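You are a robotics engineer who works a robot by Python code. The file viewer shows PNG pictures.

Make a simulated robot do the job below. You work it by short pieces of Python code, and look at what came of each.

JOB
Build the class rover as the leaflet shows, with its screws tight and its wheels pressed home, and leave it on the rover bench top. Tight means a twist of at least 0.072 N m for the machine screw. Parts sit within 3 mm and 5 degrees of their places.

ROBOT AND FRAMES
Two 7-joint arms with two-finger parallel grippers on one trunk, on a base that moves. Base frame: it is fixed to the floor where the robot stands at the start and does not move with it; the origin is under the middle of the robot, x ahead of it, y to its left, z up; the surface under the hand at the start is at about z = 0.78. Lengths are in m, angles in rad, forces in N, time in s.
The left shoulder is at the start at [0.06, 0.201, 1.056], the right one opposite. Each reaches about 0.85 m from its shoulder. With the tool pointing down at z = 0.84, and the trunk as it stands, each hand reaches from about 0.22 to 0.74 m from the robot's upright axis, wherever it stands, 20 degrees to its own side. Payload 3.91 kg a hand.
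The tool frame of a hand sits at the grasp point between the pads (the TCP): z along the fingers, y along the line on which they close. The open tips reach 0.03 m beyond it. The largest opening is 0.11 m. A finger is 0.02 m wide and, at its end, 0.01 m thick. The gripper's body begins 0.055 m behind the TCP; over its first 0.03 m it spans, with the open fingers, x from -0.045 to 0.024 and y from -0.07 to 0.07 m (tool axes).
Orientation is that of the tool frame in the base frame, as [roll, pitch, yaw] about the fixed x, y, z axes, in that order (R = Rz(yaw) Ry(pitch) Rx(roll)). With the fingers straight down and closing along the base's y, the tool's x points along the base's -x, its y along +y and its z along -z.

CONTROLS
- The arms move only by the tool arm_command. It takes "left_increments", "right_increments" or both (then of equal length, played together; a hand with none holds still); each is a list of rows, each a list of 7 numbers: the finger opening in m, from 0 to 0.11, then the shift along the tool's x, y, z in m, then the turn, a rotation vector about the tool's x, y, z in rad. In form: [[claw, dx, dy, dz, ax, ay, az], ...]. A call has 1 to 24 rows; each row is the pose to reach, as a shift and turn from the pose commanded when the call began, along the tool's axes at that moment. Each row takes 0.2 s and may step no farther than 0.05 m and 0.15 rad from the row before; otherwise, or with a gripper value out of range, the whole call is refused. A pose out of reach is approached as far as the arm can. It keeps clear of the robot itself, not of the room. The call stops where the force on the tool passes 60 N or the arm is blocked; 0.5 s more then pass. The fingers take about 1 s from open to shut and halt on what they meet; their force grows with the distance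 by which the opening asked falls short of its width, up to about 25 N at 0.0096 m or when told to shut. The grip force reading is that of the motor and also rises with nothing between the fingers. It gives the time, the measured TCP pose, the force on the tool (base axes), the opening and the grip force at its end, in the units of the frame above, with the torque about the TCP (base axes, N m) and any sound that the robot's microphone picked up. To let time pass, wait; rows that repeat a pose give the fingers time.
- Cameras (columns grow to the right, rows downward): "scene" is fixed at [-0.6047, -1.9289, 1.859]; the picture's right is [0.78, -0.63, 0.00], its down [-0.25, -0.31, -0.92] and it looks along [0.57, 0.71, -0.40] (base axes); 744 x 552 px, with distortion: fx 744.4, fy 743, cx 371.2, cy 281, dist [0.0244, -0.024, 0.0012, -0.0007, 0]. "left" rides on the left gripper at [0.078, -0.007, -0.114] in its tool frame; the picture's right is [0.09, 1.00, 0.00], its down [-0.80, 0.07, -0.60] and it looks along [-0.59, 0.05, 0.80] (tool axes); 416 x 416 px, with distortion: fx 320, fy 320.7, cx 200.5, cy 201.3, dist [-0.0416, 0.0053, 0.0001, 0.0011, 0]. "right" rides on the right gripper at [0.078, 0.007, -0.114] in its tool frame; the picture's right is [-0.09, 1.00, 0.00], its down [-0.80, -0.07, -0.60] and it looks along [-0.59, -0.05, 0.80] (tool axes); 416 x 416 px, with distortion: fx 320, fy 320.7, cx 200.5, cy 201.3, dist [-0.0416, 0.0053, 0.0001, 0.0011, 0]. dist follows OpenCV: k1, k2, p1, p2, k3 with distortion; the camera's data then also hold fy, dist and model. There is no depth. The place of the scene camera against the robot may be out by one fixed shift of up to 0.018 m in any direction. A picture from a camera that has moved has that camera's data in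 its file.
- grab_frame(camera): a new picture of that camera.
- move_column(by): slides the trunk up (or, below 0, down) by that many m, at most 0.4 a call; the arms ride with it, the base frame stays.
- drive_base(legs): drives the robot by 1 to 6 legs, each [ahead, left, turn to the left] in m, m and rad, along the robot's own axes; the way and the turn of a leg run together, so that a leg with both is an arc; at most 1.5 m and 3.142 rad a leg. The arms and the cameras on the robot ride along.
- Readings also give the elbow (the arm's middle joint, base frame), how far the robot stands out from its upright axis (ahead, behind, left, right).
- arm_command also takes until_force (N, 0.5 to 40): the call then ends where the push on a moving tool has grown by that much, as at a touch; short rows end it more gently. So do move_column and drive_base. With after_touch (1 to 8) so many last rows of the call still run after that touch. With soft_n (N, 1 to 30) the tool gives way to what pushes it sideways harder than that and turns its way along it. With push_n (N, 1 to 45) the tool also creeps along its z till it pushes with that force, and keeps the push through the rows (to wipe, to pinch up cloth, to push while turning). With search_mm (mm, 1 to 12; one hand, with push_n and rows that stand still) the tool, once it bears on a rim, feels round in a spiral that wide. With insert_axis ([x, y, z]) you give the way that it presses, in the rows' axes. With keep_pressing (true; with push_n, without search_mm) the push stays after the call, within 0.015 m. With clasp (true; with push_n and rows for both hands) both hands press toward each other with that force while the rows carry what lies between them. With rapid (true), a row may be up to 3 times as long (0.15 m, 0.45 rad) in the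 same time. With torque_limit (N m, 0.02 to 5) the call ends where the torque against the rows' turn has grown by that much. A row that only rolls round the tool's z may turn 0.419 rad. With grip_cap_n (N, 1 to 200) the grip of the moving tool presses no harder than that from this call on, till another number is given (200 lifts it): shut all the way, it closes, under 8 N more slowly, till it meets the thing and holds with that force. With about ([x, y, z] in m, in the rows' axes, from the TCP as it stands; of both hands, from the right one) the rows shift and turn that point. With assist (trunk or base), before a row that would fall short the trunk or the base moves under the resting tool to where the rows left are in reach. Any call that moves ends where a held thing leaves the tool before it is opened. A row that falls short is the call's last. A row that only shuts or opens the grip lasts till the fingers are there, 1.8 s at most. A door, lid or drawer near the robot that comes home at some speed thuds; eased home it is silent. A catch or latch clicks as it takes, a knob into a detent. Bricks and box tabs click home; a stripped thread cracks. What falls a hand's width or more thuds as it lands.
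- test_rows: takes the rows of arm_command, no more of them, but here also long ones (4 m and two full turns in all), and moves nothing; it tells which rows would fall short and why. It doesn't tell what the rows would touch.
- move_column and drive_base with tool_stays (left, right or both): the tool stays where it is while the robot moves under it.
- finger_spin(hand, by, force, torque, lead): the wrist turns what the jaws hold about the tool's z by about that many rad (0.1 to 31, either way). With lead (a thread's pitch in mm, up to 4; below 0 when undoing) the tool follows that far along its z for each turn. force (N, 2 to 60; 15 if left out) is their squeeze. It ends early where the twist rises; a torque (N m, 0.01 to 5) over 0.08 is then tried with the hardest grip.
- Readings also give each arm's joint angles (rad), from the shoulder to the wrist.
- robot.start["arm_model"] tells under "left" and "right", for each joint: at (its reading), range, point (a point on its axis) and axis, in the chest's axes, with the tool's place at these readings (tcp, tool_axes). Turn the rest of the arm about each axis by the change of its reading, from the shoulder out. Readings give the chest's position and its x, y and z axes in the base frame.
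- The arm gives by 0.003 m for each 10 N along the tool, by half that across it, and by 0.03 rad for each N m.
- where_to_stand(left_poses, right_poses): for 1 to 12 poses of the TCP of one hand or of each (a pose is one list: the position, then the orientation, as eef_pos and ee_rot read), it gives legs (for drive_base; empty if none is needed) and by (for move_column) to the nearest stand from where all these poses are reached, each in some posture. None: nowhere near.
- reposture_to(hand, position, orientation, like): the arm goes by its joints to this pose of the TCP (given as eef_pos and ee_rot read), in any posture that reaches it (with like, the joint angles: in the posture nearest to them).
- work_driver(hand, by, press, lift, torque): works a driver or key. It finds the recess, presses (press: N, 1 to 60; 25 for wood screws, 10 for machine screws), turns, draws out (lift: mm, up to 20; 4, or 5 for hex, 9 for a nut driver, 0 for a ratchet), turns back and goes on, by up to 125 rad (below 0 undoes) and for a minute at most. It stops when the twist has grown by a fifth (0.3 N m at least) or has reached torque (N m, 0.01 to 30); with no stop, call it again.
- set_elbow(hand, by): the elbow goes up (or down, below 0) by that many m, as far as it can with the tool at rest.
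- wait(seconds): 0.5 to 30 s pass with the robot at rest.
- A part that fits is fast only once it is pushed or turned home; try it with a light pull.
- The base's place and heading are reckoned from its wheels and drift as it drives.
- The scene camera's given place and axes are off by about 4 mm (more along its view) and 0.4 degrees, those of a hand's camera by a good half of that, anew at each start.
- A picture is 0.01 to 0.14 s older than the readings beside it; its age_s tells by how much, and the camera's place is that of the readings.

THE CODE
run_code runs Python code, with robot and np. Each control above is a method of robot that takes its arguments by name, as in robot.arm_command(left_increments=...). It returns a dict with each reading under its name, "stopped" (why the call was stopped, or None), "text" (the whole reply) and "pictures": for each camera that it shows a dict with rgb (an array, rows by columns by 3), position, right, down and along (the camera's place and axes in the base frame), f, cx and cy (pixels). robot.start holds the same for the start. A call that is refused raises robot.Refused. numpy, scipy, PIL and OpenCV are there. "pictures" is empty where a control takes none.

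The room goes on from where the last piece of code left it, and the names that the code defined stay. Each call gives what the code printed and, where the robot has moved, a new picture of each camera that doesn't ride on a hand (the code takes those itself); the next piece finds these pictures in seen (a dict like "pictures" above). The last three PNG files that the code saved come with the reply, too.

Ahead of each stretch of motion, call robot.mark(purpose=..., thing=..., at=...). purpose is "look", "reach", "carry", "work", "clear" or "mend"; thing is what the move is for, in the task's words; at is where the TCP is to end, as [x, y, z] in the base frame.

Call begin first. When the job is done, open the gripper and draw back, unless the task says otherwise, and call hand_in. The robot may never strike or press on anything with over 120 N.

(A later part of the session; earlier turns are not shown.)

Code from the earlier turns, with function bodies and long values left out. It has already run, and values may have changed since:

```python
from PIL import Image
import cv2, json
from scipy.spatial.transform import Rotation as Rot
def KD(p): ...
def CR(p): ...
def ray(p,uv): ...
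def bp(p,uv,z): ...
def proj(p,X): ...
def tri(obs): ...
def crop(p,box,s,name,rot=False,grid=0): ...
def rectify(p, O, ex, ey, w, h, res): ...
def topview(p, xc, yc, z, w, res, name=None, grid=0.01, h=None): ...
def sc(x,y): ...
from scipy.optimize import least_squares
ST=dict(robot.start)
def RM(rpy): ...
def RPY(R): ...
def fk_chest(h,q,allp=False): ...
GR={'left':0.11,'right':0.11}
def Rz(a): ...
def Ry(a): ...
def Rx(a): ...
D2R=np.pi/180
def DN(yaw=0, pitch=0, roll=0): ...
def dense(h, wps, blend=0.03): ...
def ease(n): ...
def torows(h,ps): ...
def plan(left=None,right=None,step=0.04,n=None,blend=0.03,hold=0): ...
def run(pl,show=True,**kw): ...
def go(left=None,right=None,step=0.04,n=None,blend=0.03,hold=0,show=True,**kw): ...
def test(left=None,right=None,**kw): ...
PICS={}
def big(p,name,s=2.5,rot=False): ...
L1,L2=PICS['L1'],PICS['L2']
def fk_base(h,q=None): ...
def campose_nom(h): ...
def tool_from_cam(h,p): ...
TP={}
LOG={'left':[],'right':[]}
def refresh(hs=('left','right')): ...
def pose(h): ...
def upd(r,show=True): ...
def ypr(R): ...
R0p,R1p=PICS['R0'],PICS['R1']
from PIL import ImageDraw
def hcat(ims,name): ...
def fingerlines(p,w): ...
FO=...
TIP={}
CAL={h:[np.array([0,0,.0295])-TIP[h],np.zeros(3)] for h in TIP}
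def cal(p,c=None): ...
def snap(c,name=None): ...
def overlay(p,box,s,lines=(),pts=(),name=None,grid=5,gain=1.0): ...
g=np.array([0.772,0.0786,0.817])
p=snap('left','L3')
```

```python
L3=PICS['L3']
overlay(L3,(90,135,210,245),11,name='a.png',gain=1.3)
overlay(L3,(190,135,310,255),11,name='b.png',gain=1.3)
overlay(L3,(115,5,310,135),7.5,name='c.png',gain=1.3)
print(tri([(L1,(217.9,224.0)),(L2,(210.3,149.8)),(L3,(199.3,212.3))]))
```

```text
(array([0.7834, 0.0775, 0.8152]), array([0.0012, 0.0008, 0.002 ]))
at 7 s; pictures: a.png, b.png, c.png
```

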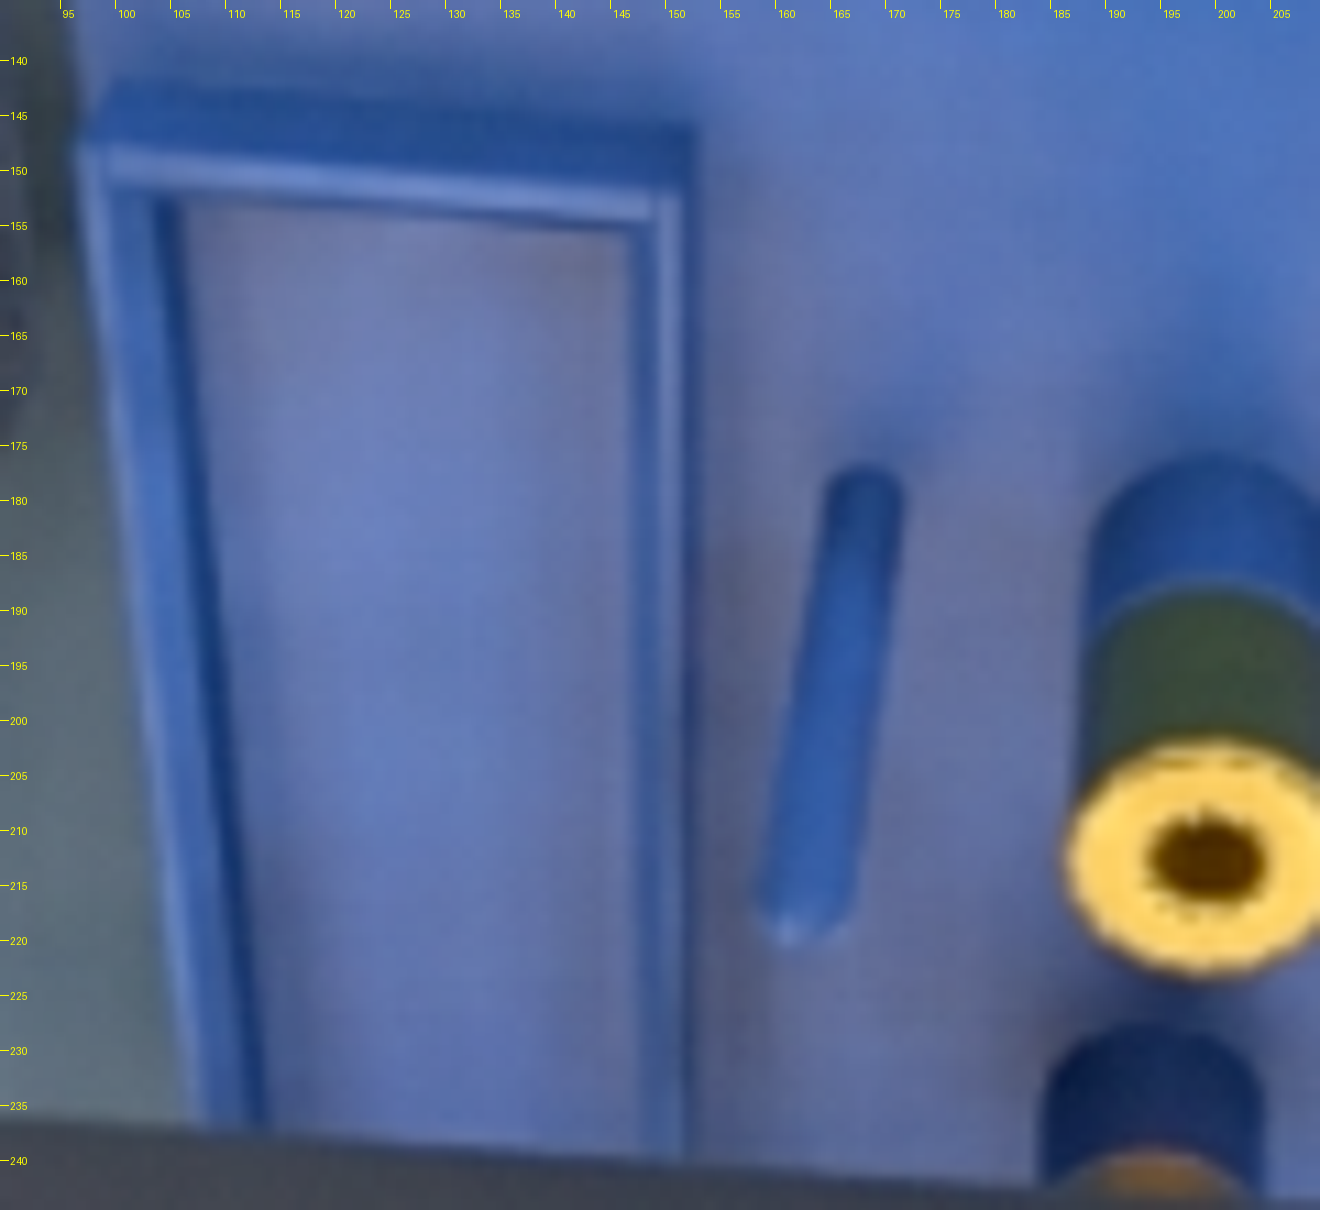

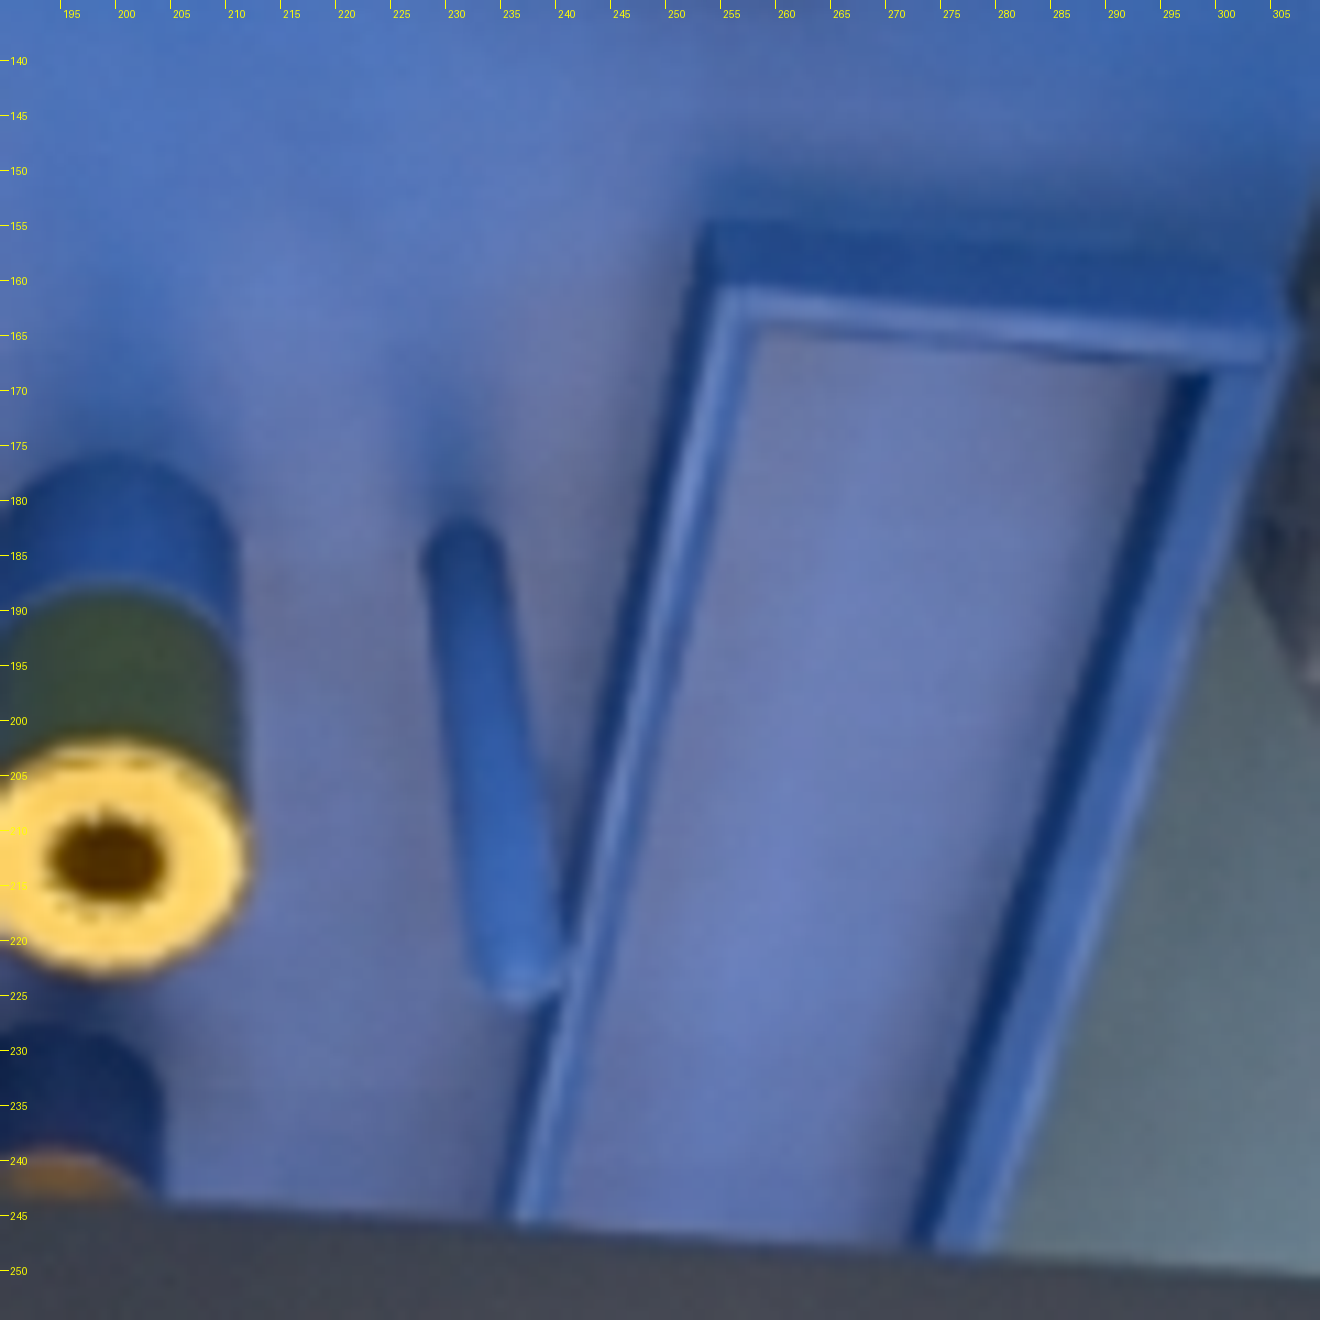

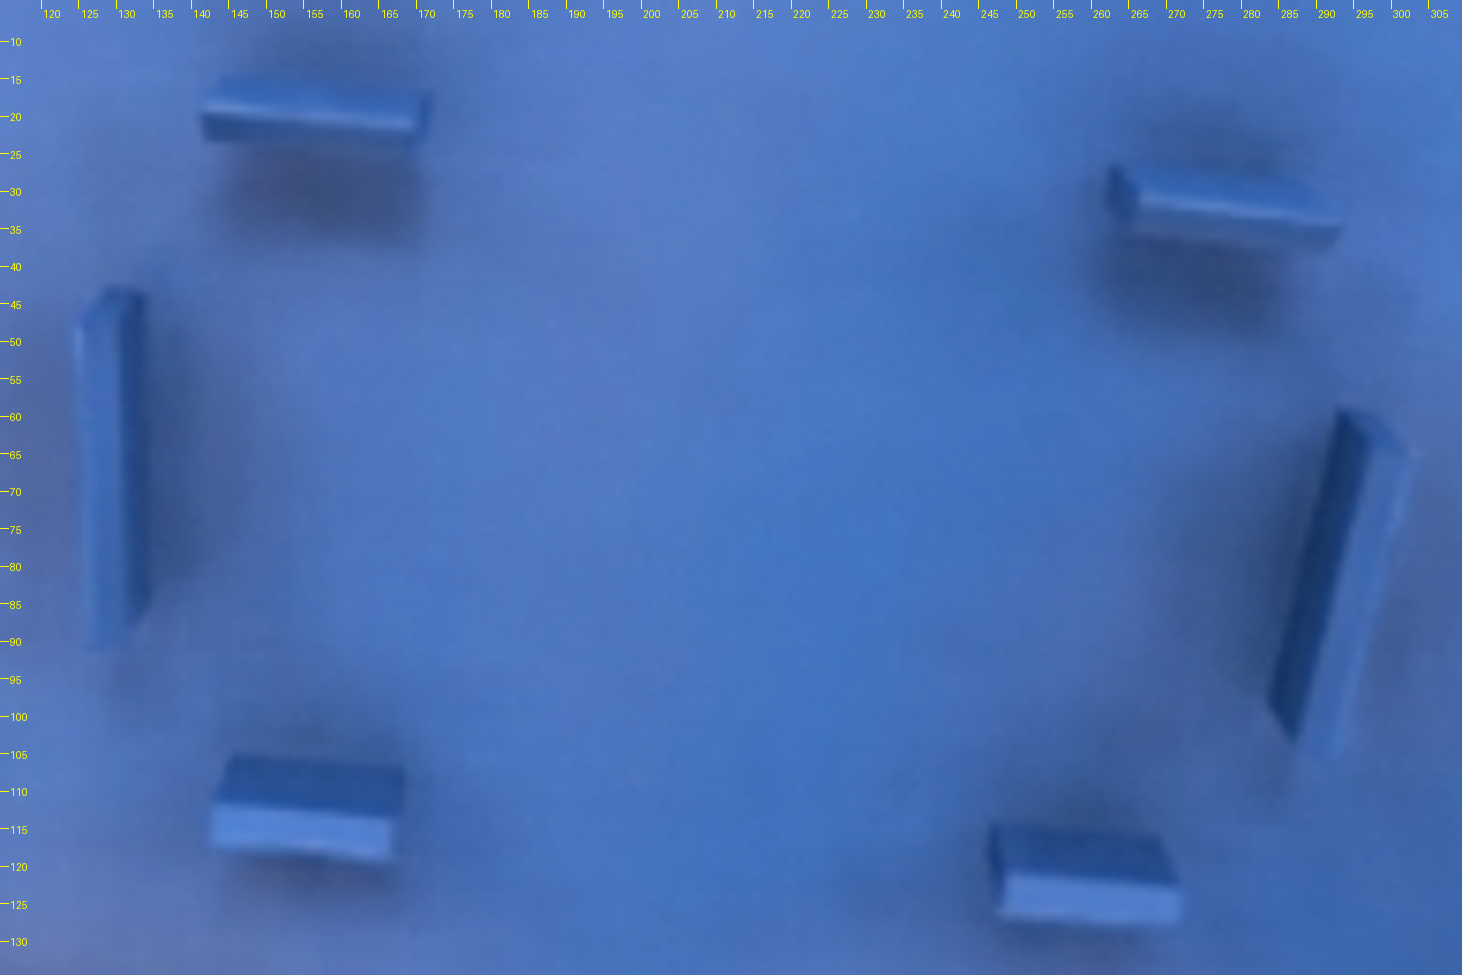

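```python
print(ST['left_eef_pos'],ypr(RM(ST['left_ee_rot'])),TP['left'][0],ypr(TP['left'][1]),fk_base('left')[0],ypr(fk_base('left')[1]))
p=snap('left'); print(p['age_s'],L3['age_s'],np.abs(p['rgb'].astype(int)-L3['rgb']).mean(), p['position']-L3['position'])
a=cv2.cvtColor(p['rgb'],cv2.COLOR_RGB2GRAY).astype(np.float32)[:230,100:300];b=cv2.cvtColor(L3['rgb'],cv2.COLOR_RGB2GRAY).astype(np.float32)[:230,100:300]
print(cv2.phaseCorrelate(a,b))
overlay(L2,(160,25,275,105),12,name='a.png',gain=1.3)
overlay(L2,(142,100,282,200),10,name='b.png',gain=1.3)
for pa,pb in(((L2,(210.3,149.8)),(L3,(199.3,212.3))),((L1,(217.9,224.0)),(L3,(199.3,212.3)))): print(tri([pa,pb]))
print(tri([(L3,(155.7,109.3)),(L2,(183.0,89.5))]),tri([(L3,(259,118.5)),(L2,(243.0,91.7))]))
```

```text
[0.7709, 0.0787, 0.8171] [-1.64  0.06 -0.03] [0.7699 0.0767 0.8161] [-1.72 -0.02 -0.21] [0.7695 0.0792 0.8176] [-1.69  0.11 -0.23]
0.026 0.026 3.9409324149408285 [0. 0. 0.]
((0.010438066773005517, 0.001843746201416252), 0.9910015975634257)
(array([0.7968, 0.0779, 0.7954]), array([0.0007, 0.0007]))
(array([0.7647, 0.0753, 0.8375]), array([0.0011, 0.0011]))
(array([0.7273, 0.0599, 0.8351]), array([0.001, 0.001])) (array([0.7458, 0.1018, 0.7917]), array([0.0015, 0.0015]))
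at 7 s; pictures: a.png, b.png
```

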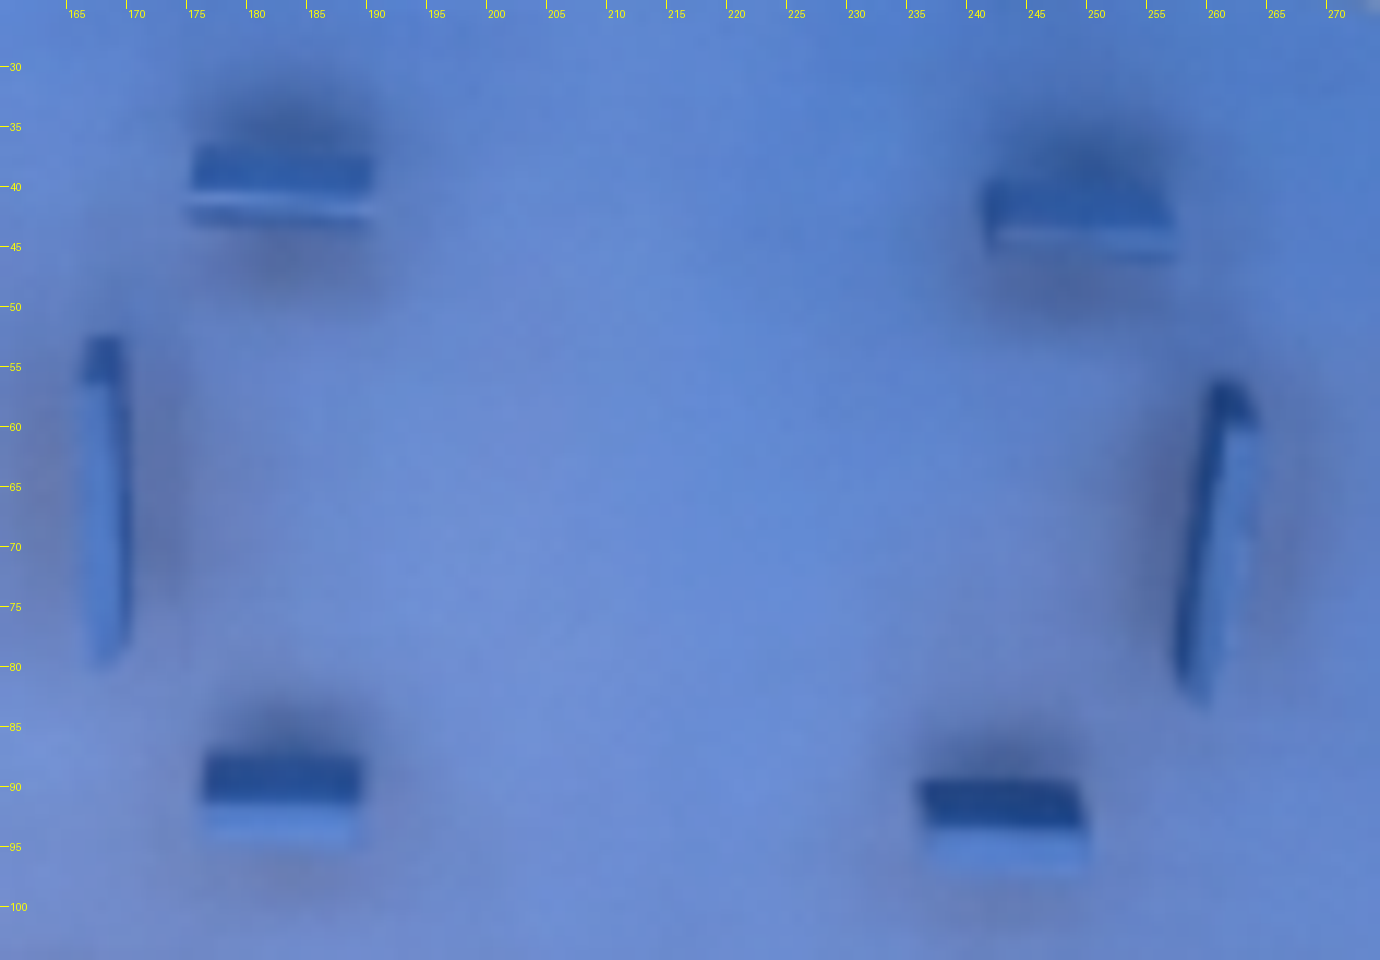

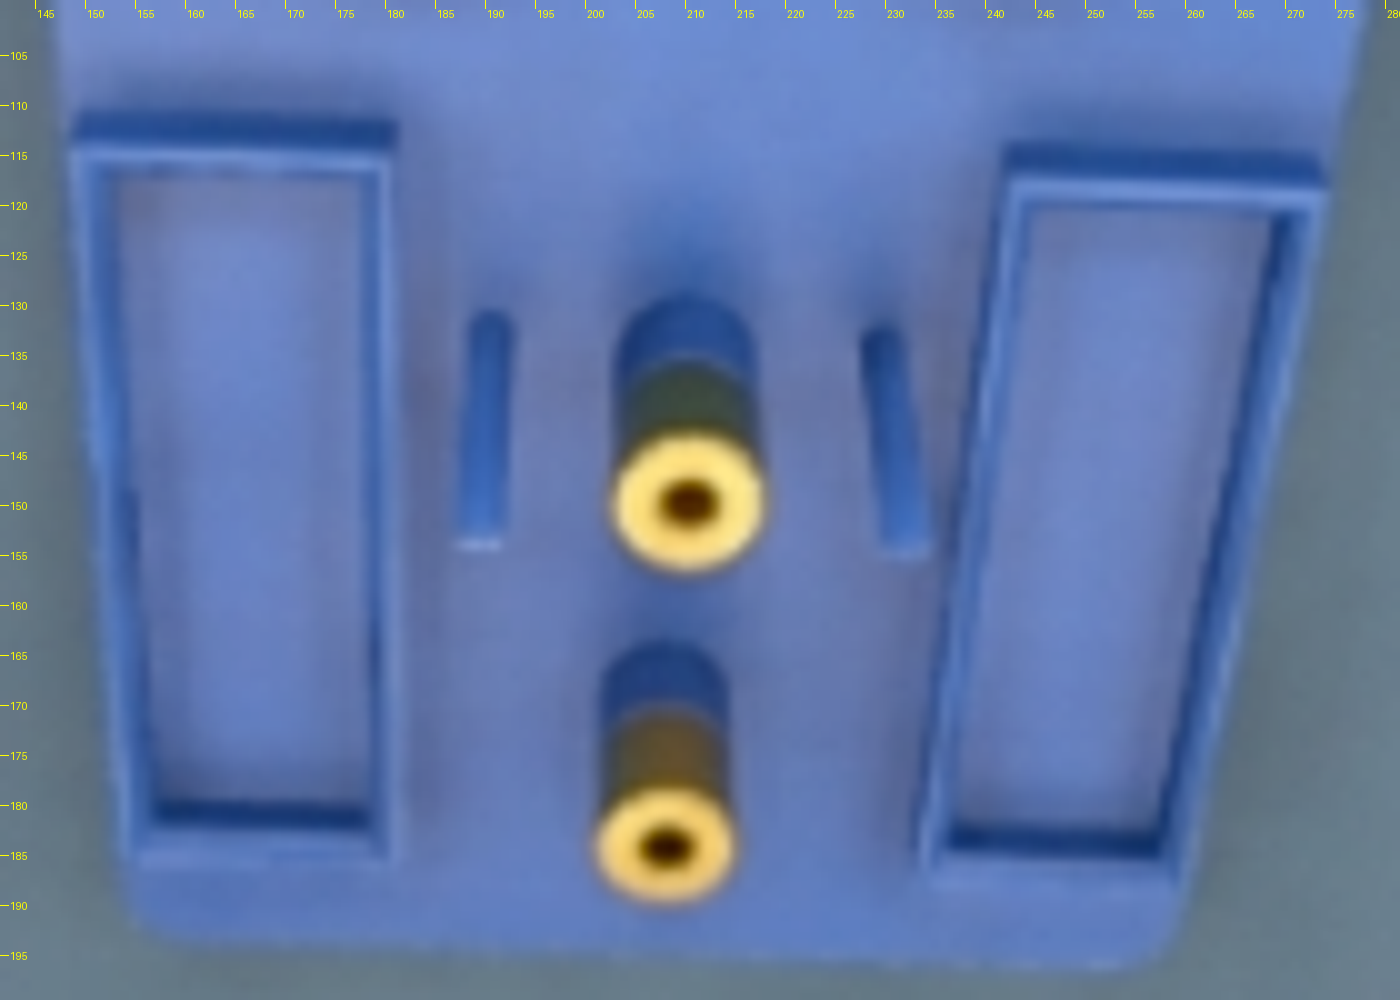

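```python
names=['a1','a2','hp','ap','bp','hpin','xf','yi','hw','xr','y1','y2','ht','xt','xu','ys','xs1','xs2','yri','yro']
x0=dict(a1=.01,a2=.044,hp=.022,ap=.009,bp=.016,hpin=.03,xf=-.01,yi=.025,hw=.005,xr=.058,y1=.017,y2=.027,ht=.006,xt=-.028,xu=-.063,ys=.032,xs1=-.053,xs2=-.037,yri=.028,yro=.047)
def cmodel(m):
    F={'post1':[m['a1'],0,m['hp']],'post2':[m['a2'],0,m['hp']]}
    for s,n in((-1,'R'),(1,'L')):
        F.update({'pinb'+n:[m['ap'],s*m['bp'],0],'pint'+n:[m['ap'],s*m['bp'],m['hpin']],
         'pbi'+n:[m['xf'],s*m['yi'],0],'pti'+n:[m['xf'],s*m['yi'],m['hw']],'pto'+n:[m['xf'],s*.05,m['hw']],'pbo'+n:[m['xf'],s*.05,0],
         'rbi'+n:[m['xr'],s*m['yri'],0],'rbo'+n:[m['xr'],s*m['yro'],0],
         'tbi'+n:[m['xt'],s*m['y1'],0],'tbo'+n:[m['xt'],s*m['y2'],0],'tti'+n:[m['xt'],s*m['y1'],m['ht']],'tto'+n:[m['xt'],s*m['y2'],m['ht']],
         'ubi'+n:[m['xu'],s*m['y1'],0],'ubo'+n:[m['xu'],s*m['y2'],0],'uti'+n:[m['xu'],s*m['y1'],m['ht']],'uto'+n:[m['xu'],s*m['y2'],m['ht']],
         'sf'+n:[m['xs1'],s*m['ys'],0],'sr'+n:[m['xs2'],s*m['ys'],0]})
    return {k:np.array(v) for k,v in F.items()}
O3=dict(post1=(199.3,212.5),pinbR=(168.1,179.9),pintR=(162.7,216.8),pinbL=(231.6,184.6),pintL=(236.6,222.6),pbiR=(152.9,145.6),ptiR=(151.8,151.5),ptoR=(96.8,147.3),pboR=(99.7,142.0),pbiL=(253.8,154.6),ptiL=(254.7,160.5),ptoL=(307.3,164.8),pboL=(303,158.8),
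 tboR=(145.2,105.2),tbiR=(168.5,106.9),ttoR=(143,111.5),ttiR=(166.9,113.6),tbiL=(246.6,114.5),tboL=(269.2,116.3),ttiL=(248.6,120.7),ttoL=(271.9,122.7),
 uboR=(144.2,14.4),ubiR=(172,17),utoR=(141.3,17.8),utiR=(169.8,20.2),ubiL=(262.3,26.3),uboL=(289,29),utiL=(266.3,30.2),utoL=(293.3,33),sfR=(134,43.6),srR=(134.3,85.5),sfL=(293,59),srL=(283.5,98.3))
O2=dict(post1=(210.4,149.8),post2=(208.2,184.2),pinbR=(190.6,132.4),pintR=(189.5,152.8),pinbL=(229.6,134.0),pintL=(232.0,153.9),pbiR=(181.2,111.6),ptiR=(180.7,114.8),ptoR=(148.3,113.7),pboR=(149.6,110.5),pbiL=(241.9,113.9),ptiL=(242.3,117.0),ptoL=(274.3,118.3),pboL=(272.8,115.1),
 rboR=(156.8,179.2),rbiR=(178,180),rbiL=(236.3,182),rboL=(257.5,182.8),tboR=(176.5,87.3),tbiR=(189.6,87.7),ttoR=(176.2,91.3),ttiR=(189.5,91.7),tbiL=(236,89.4),tboL=(249.2,89.8),ttiL=(236.7,93.4),ttoL=(250.1,93.8),
 uboR=(175.8,36.6),ubiR=(190.6,37.1),utoR=(175.1,40.3),utiR=(190.2,40.9),ubiL=(241.3,39.3),uboL=(256,39.8),utiL=(242.4,43.1),utoL=(257.4,43.7),sfR=(170,52.5),sfL=(260.3,56.2),srL=(257.3,80.5))
O1=dict(post1=(217.9,224.0),post2=(214.9,240.1))
def f(x):
    m=dict(zip(names,x[:20]));F=cmodel(m);res=[(m['a1']-.01)*1e5]
    for i,(p,O) in enumerate(((L2,O2),(L3,O3),(L1,O1))):
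        c=x[20:23]+x[26+3*i:29+3*i];Rr=Rot.from_rotvec(x[23:26]).as_matrix()
        X=np.array([F[k] for k in O])@Rr.T+c
        X=(X-p['position'])@Rot.from_rotvec(x[35+3*i:38+3*i]).as_matrix().T+p['position']
        res+=list(((proj(p,X)-np.array(list(O.values())))/.35).ravel())
    res+=list(x[26:35]/.0008)+list(x[35:44]/.0015)+list(x[23:25]/.01)
    return res
s=least_squares(f,np.r_[[x0[n] for n in names],.773,.0786,.796,0,0,-.025,np.zeros(18)],x_scale=.001)
CM=dict(zip(names,s.x[:20]));print({k:round(v*1000,1) for k,v in CM.items()});print(s.x[20:23],s.x[23:26]/D2R,s.x[26:35]*1000,s.x[35:]*1000,np.sqrt(np.mean(s.fun**2)))
```

```text
{'a1': np.float64(10.0), 'a2': np.float64(45.1), 'hp': np.float64(22.9), 'ap': np.float64(8.4), 'bp': np.float64(16.6), 'hpin': np.float64(29.9), 'xf': np.float64(-10.4), 'yi': np.float64(24.5), 'hw': np.float64(5.7), 'xr': np.float64(60.0), 'y1': np.float64(17.7), 'y2': np.float64(28.0), 'ht': np.float64(7.6), 'xt': np.float64(-30.5), 'xu': np.float64(-66.3), 'ys': np.float64(32.5), 'xs1': np.float64(-55.6), 'xs2': np.float64(-38.8), 'yri': np.float64(27.8), 'yro': np.float64(48.0)}
[0.7752 0.078  0.7889] [ 0.0725  0.8817 -1.8363] [ 1.5593  0.3768 -1.4301 -2.0433 -0.8567  0.9816  0.484   0.4799  0.4485] [ 0.7543 -0.9309  0.2257 -0.8058  1.278  -0.3926  0.7206 -1.1195  0.5049] 0.7748014029941889
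at 7 s; pictures: none, as the robot has not moved
```

```python
def f2(x):
    m=dict(zip(names,x[:20]));F=cmodel(m);res=[(m['a1']-.01)*1e5]
    for i,(p,O) in enumerate(((L2,O2),(L3,O3),(L1,O1))):
        c=x[20:23]+x[26+3*i:29+3*i];Rr=Rot.from_rotvec(x[23:26]).as_matrix()
        X=np.array([F[k] for k in O])*x[44]@Rr.T+c
        X=(X-p['position'])@Rot.from_rotvec(x[35+3*i:38+3*i]).as_matrix().T+p['position']
        res+=list(((proj(p,X)-np.array(list(O.values())))/.35).ravel())
    res+=list(x[26:35]/.0008)+list(x[35:44]/.0015)+list(x[23:25]/.01)
    return res
s2=least_squares(f2,np.r_[s.x,1],x_scale=.001);print(s2.x[44],s2.x[20:23],s2.x[23:26]/D2R,s2.x[26:35]*1000)

# pose estimate: commanded pose carried along, corrected by both readings
CMD={}
def fuse(h,p):
    a,A=tool_from_cam(h,p); b,B=np.array(ST[h+'_eef_pos']),RM(ST[h+'_ee_rot'])
    return (a+b)/2,Rot.from_matrix([A,B]).mean().as_matrix()
def refresh(hs=('left','right')):
    for h in hs:
        p=robot.grab_frame(camera=h)['pictures'][h]; TP[h]=fuse(h,p)
        LOG[h].append((tool_from_cam(h,p),np.array(ST[h+'_eef_pos']),RM(ST[h+'_ee_rot'])))
def snap(c,name=None):
    p=dict(robot.grab_frame(camera=c)['pictures'][c])
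    if c!='scene': p['tcp']=fuse(c,p); p['hand']=c; p['w']=ST[c+'_grip_width']; cal(p)
    if name: PICS[name]=p
    return p
refresh()
for h in('left','right'): CMD[h]=TP[h]
def pose(h): return CMD[h][0].copy(),CMD[h][1].copy()
def sync(h): CMD[h]=(TP[h][0].copy(),TP[h][1].copy())
def run(pl,show=True,gain=.35,**kw):
    old={h:pose(h) for h in pl}
    r=robot.arm_command(**{h+'_increments':torows(h,ps) for h,ps in pl.items()},**kw)
    upd(r,show)
    for h,ps in pl.items():
        GR[h]=ps[-1][2]; q,Q=ps[-1][0],ps[-1][1]; e=TP[h][0]-q; er=Rot.from_matrix(TP[h][1]@Q.T).as_rotvec()
        free=not r.get('stopped') and not any(k in kw for k in('push_n','soft_n','after_touch'))
        if show: print('  err',h,np.round(e*1000,1),np.round(er/D2R,2))
        if free and np.linalg.norm(e)<.004:
            moved=np.linalg.norm(q-old[h][0])>1e-4; g=gain if moved and np.linalg.norm(ST[h+'_contact_force'])<3 else 0
            CMD[h]=(q+g*e,Rot.from_rotvec(g*er).as_matrix()@Q)
        else: sync(h)
    return r
def grip(h,w,n=1,**kw):
    p,R=pose(h); return run({h:[(p,R,w)]*n},**kw)
robot.mark(purpose='reach',thing='chassis',at=TP['left'][0].tolist())
grip('left',0.08)
p=snap('left','L4');big(p,'l.png',3)
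```

```text
0.9604799296014725 [0.7714 0.0777 0.7961] [ 0.0646  0.8013 -1.8418] [ 0.8104  0.4336  0.3998 -1.1678 -0.6991 -0.7427  0.3574  0.2655  0.3429]
t 7.4 stopped: None
  left [0.7704 0.0776 0.8168] ypr [-1.68 -0.01 -0.09] F [-0.3, 0.4, 0.6] M [0.05, -0.04, 0.05] w 0.0994 gf 24.7
  right [ 0.6895 -0.3854  1.0147] ypr [-9.81 38.07 -0.01] F [0.3, -0.8, -0.1] M [-0.01, 0.03, 0.0] w 0.1099 gf 0.0
  err left [-0.  -0.1  0.2] [0.03 0.02 0.  ]
at 7 s; pictures: scene, l.png
```

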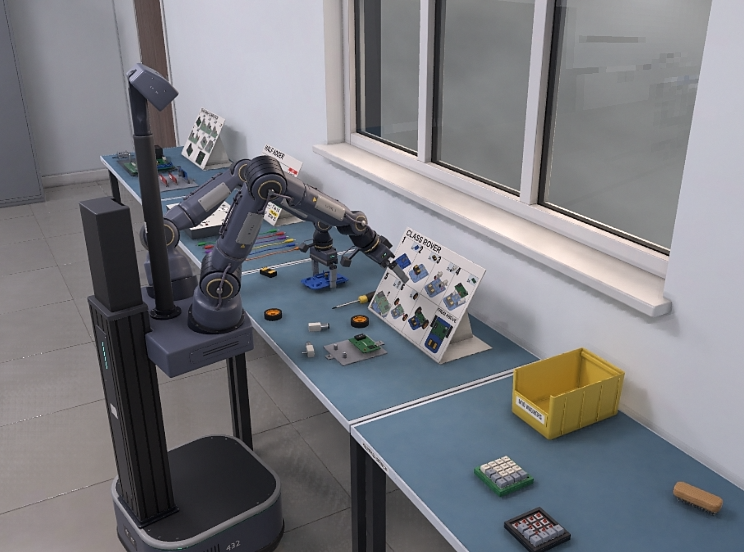

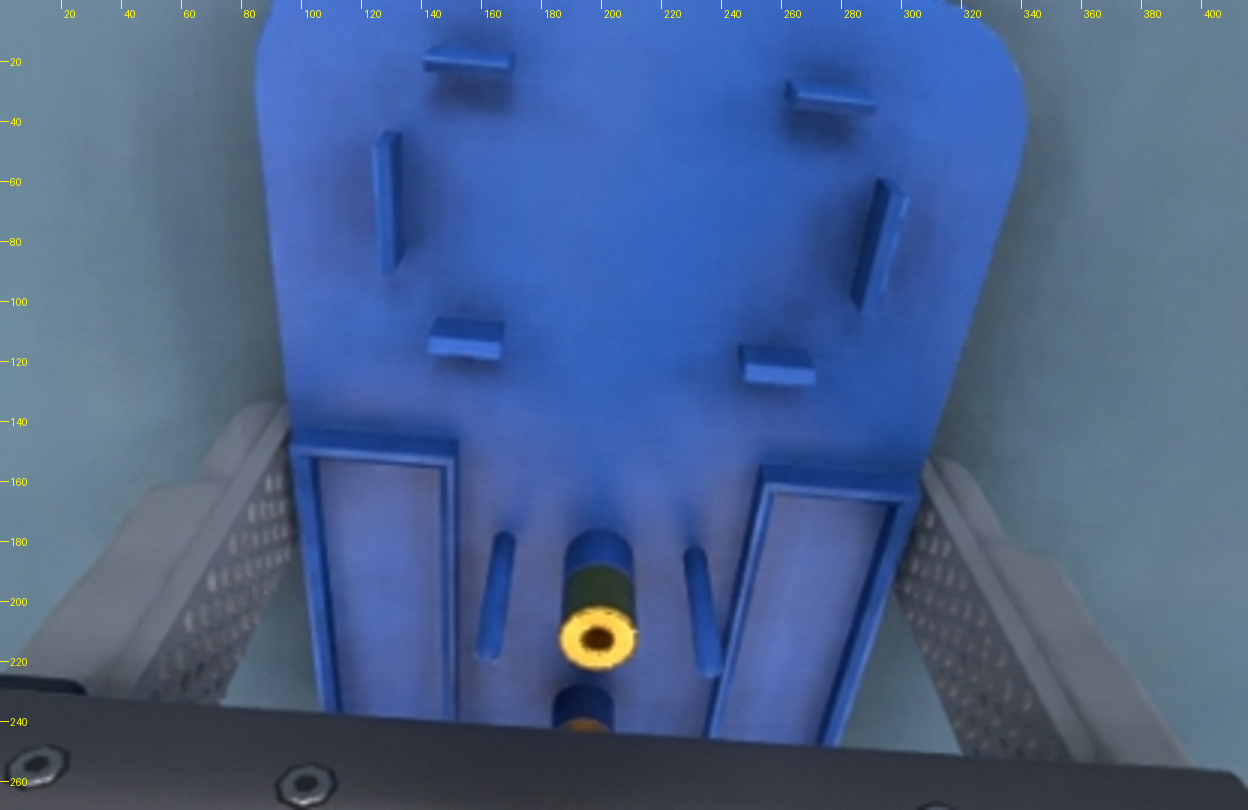

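```python
CM={k:v*0.968 for k,v in CM.items()}
p0,_=pose('left'); g=np.array([0.62,0.065,p0[2]])
robot.mark(purpose='carry',thing='chassis',at=g.tolist())
go(left=[(p0+[0,0,.025],),(g+[0,0,.025],DN(0)),(g,)],step=0.025,blend=0.02)
p=snap('left','L5');big(p,'l.png',3)
```

```text
t 10.0 stopped: None
  left [0.6204 0.0652 0.8172] ypr [-0.15  0.12 -0.03] F [0.2, 0.5, -0.1] M [-0.01, 0.02, -0.03] w 0.0994 gf 25.2
  right [ 0.6893 -0.3856  1.0148] ypr [-9.79 38.09 -0.03] F [0.0, 0.7, 0.2] M [0.01, 0.02, -0.01] w 0.1099 gf 0.1
  err left [0.4 0.2 0.6] [-0.03 -0.12 -0.15]
at 10 s; pictures: scene, l.png
```

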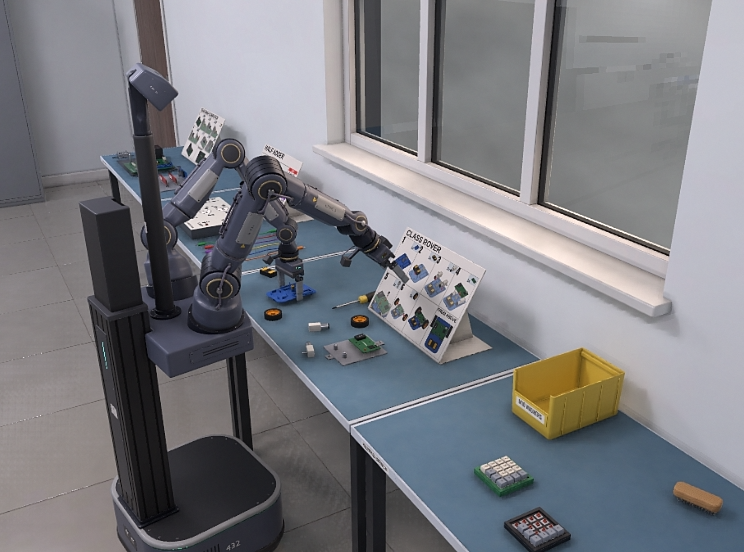

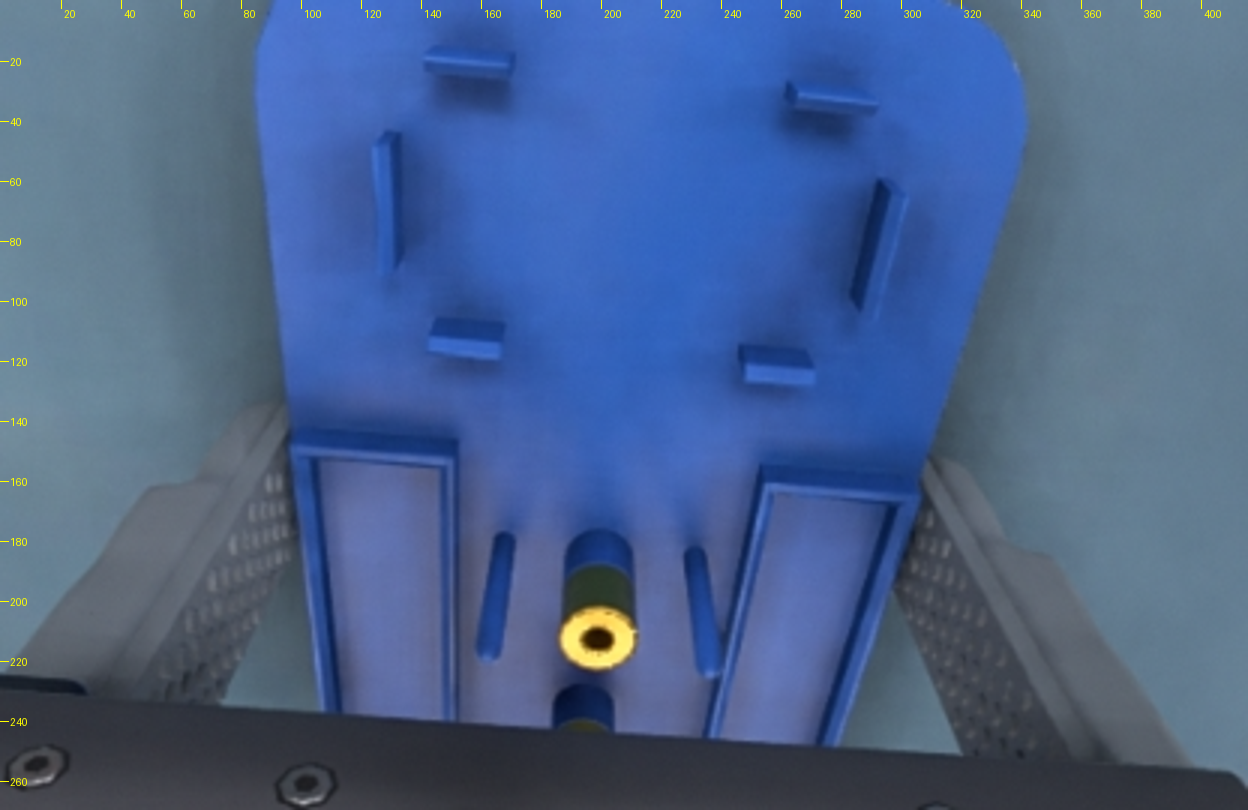

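```python
def fitbox(obs,x0,fix={},zb=0.78):
    # x: cx,cy,yaw,len(x),wid(y),h,zbottom ; obs: list of (pic,{(sx,sy,top):uv})
    nm=['cx','cy','yaw','lx','ly','h','zb'];free=[i for i,n in enumerate(nm) if n not in fix]
    def full(v):
        x=np.array(x0,float);x[free]=v
        for k,val in fix.items():x[nm.index(k)]=val
        return x
    def f(v):
        x=full(v);res=[]
        for p,O in obs:
            X=np.array([[a*x[3]/2,b*x[4]/2,c*x[5]] for a,b,c in O])@Rz(x[2]).T+[x[0],x[1],x[6]]
            res+=list((proj(p,X)-np.array(list(O.values()))).ravel())
        return res
    s=least_squares(f,np.array(x0,float)[free],x_scale=.001);x=full(s.x)
    print({n:round(float(v/D2R if n=='yaw' else v*1000),1) for n,v in zip(nm,x)},'rms',np.sqrt(np.mean(s.fun**2)).round(2));return x
B=fitbox([(L1,{(-1,-1,1):(349.8,149.5),(-1,1,1):(394.3,146.3),(1,1,1):(388.5,166.3),(1,-1,1):(346.5,169),(-1,-1,0):(346,143.8),(-1,1,0):(389,140.8),(1,-1,0):(342.3,163)})],[.68,.27,0,.03,.06,.016,.78],{'zb':.78})
robot.mark(purpose='clear',thing='chassis',at=[0.62,0.065,0.87])
grip('left',0.11,show=False)
gb=np.array([B[0]-0.015,B[1],0.88])
M2=np.array([0.450,-0.297])
robot.mark(purpose='reach',thing='battery',at=gb.tolist())
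wl=[(pose('left')[0]+[0,0,.065],),(gb,DN(B[2]/D2R),.085)]
wr=[([0.60,-0.36,1.0],),([0.445,-0.295,0.88],DN(-28),.09)]
test(left=wl,right=wr)
go(left=wl,right=wr,step=.04)
p=snap('left','L6');big(p,'l.png',3);p=snap('right','R3');big(p,'r.png',3)
```

```text
{'cx': 663.6, 'cy': 279.1, 'yaw': 9.5, 'lx': 31.2, 'ly': 60.3, 'h': 16.5, 'zb': 780.0} rms 0.22
11 rows: every row is in reach
t 14.0 stopped: None
  left [0.6478 0.2795 0.8799] ypr [ 9.62  0.05 -0.11] F [-0.9, 0.1, 0.4] M [0.0, -0.01, 0.01] w 0.0847 gf 0.1
  right [ 0.4426 -0.2964  0.8803] ypr [-27.84  -0.16   0.3 ] F [-0.7, 0.7, -0.3] M [-0.01, 0.01, -0.01] w 0.0896 gf 0.0
  err left [-0.8  0.5 -0.1] [-0.1  -0.07  0.07]
  err right [-2.4 -1.4  0.3] [ 0.34 -0.    0.16]
at 14 s; pictures: scene, l.png, r.png
```

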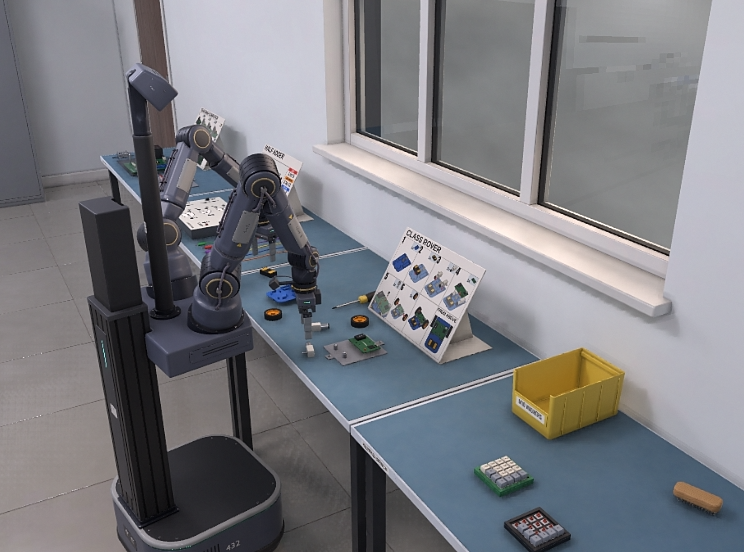

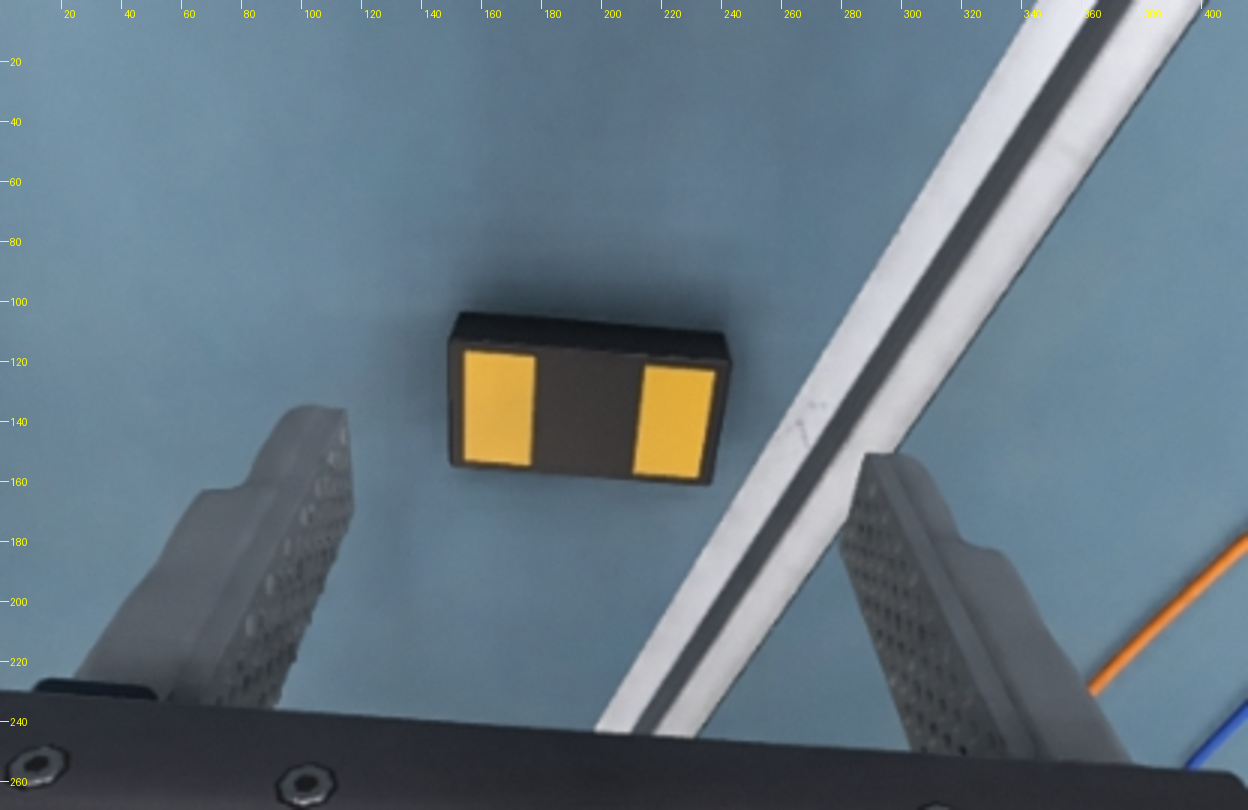

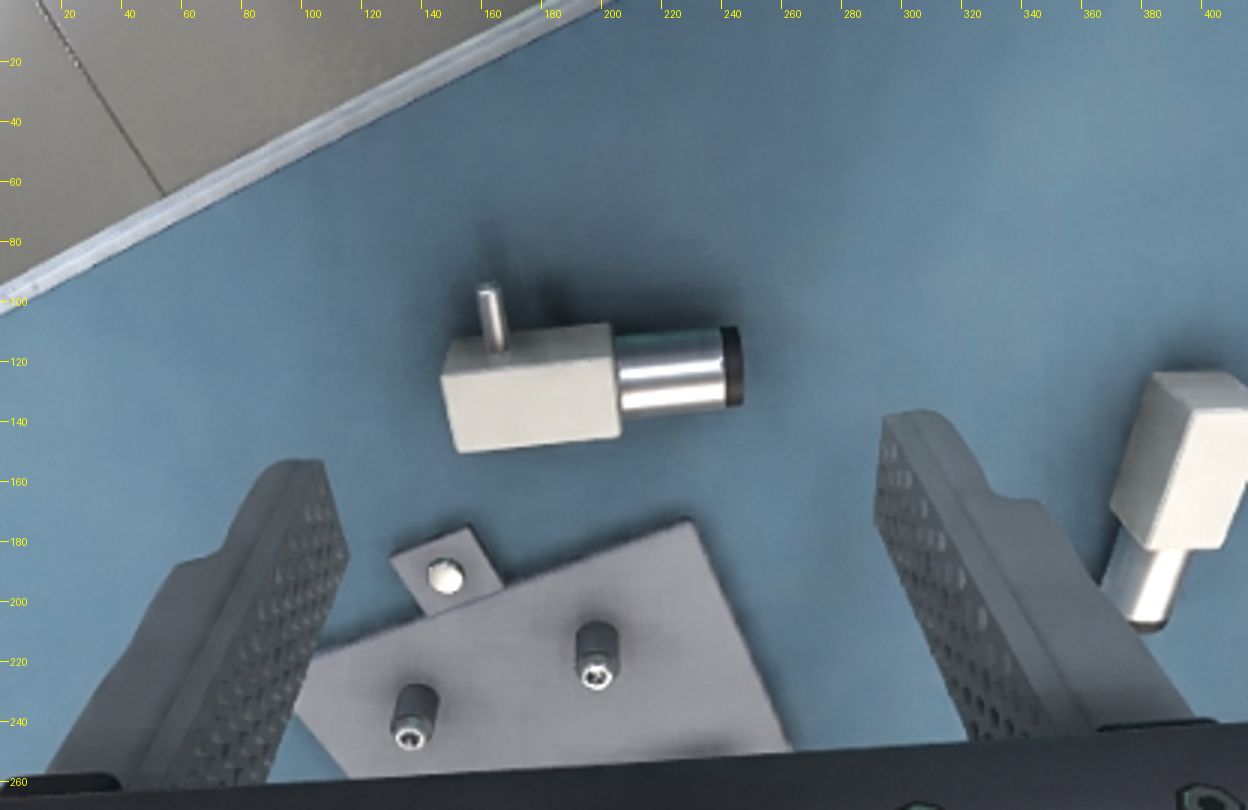

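```python
L6,R3=PICS['L6'],PICS['R3']
overlay(L6,(140,95,252,170),12,name='a.png',gain=1.6)
overlay(R3,(138,85,256,160),12,name='b.png')
hcat([overlay(R3,(120,195,215,255),9),overlay(R0p,(195,72,265,125),9)],'c.png')
```

```text
at 14 s; pictures: a.png, b.png, c.png
```

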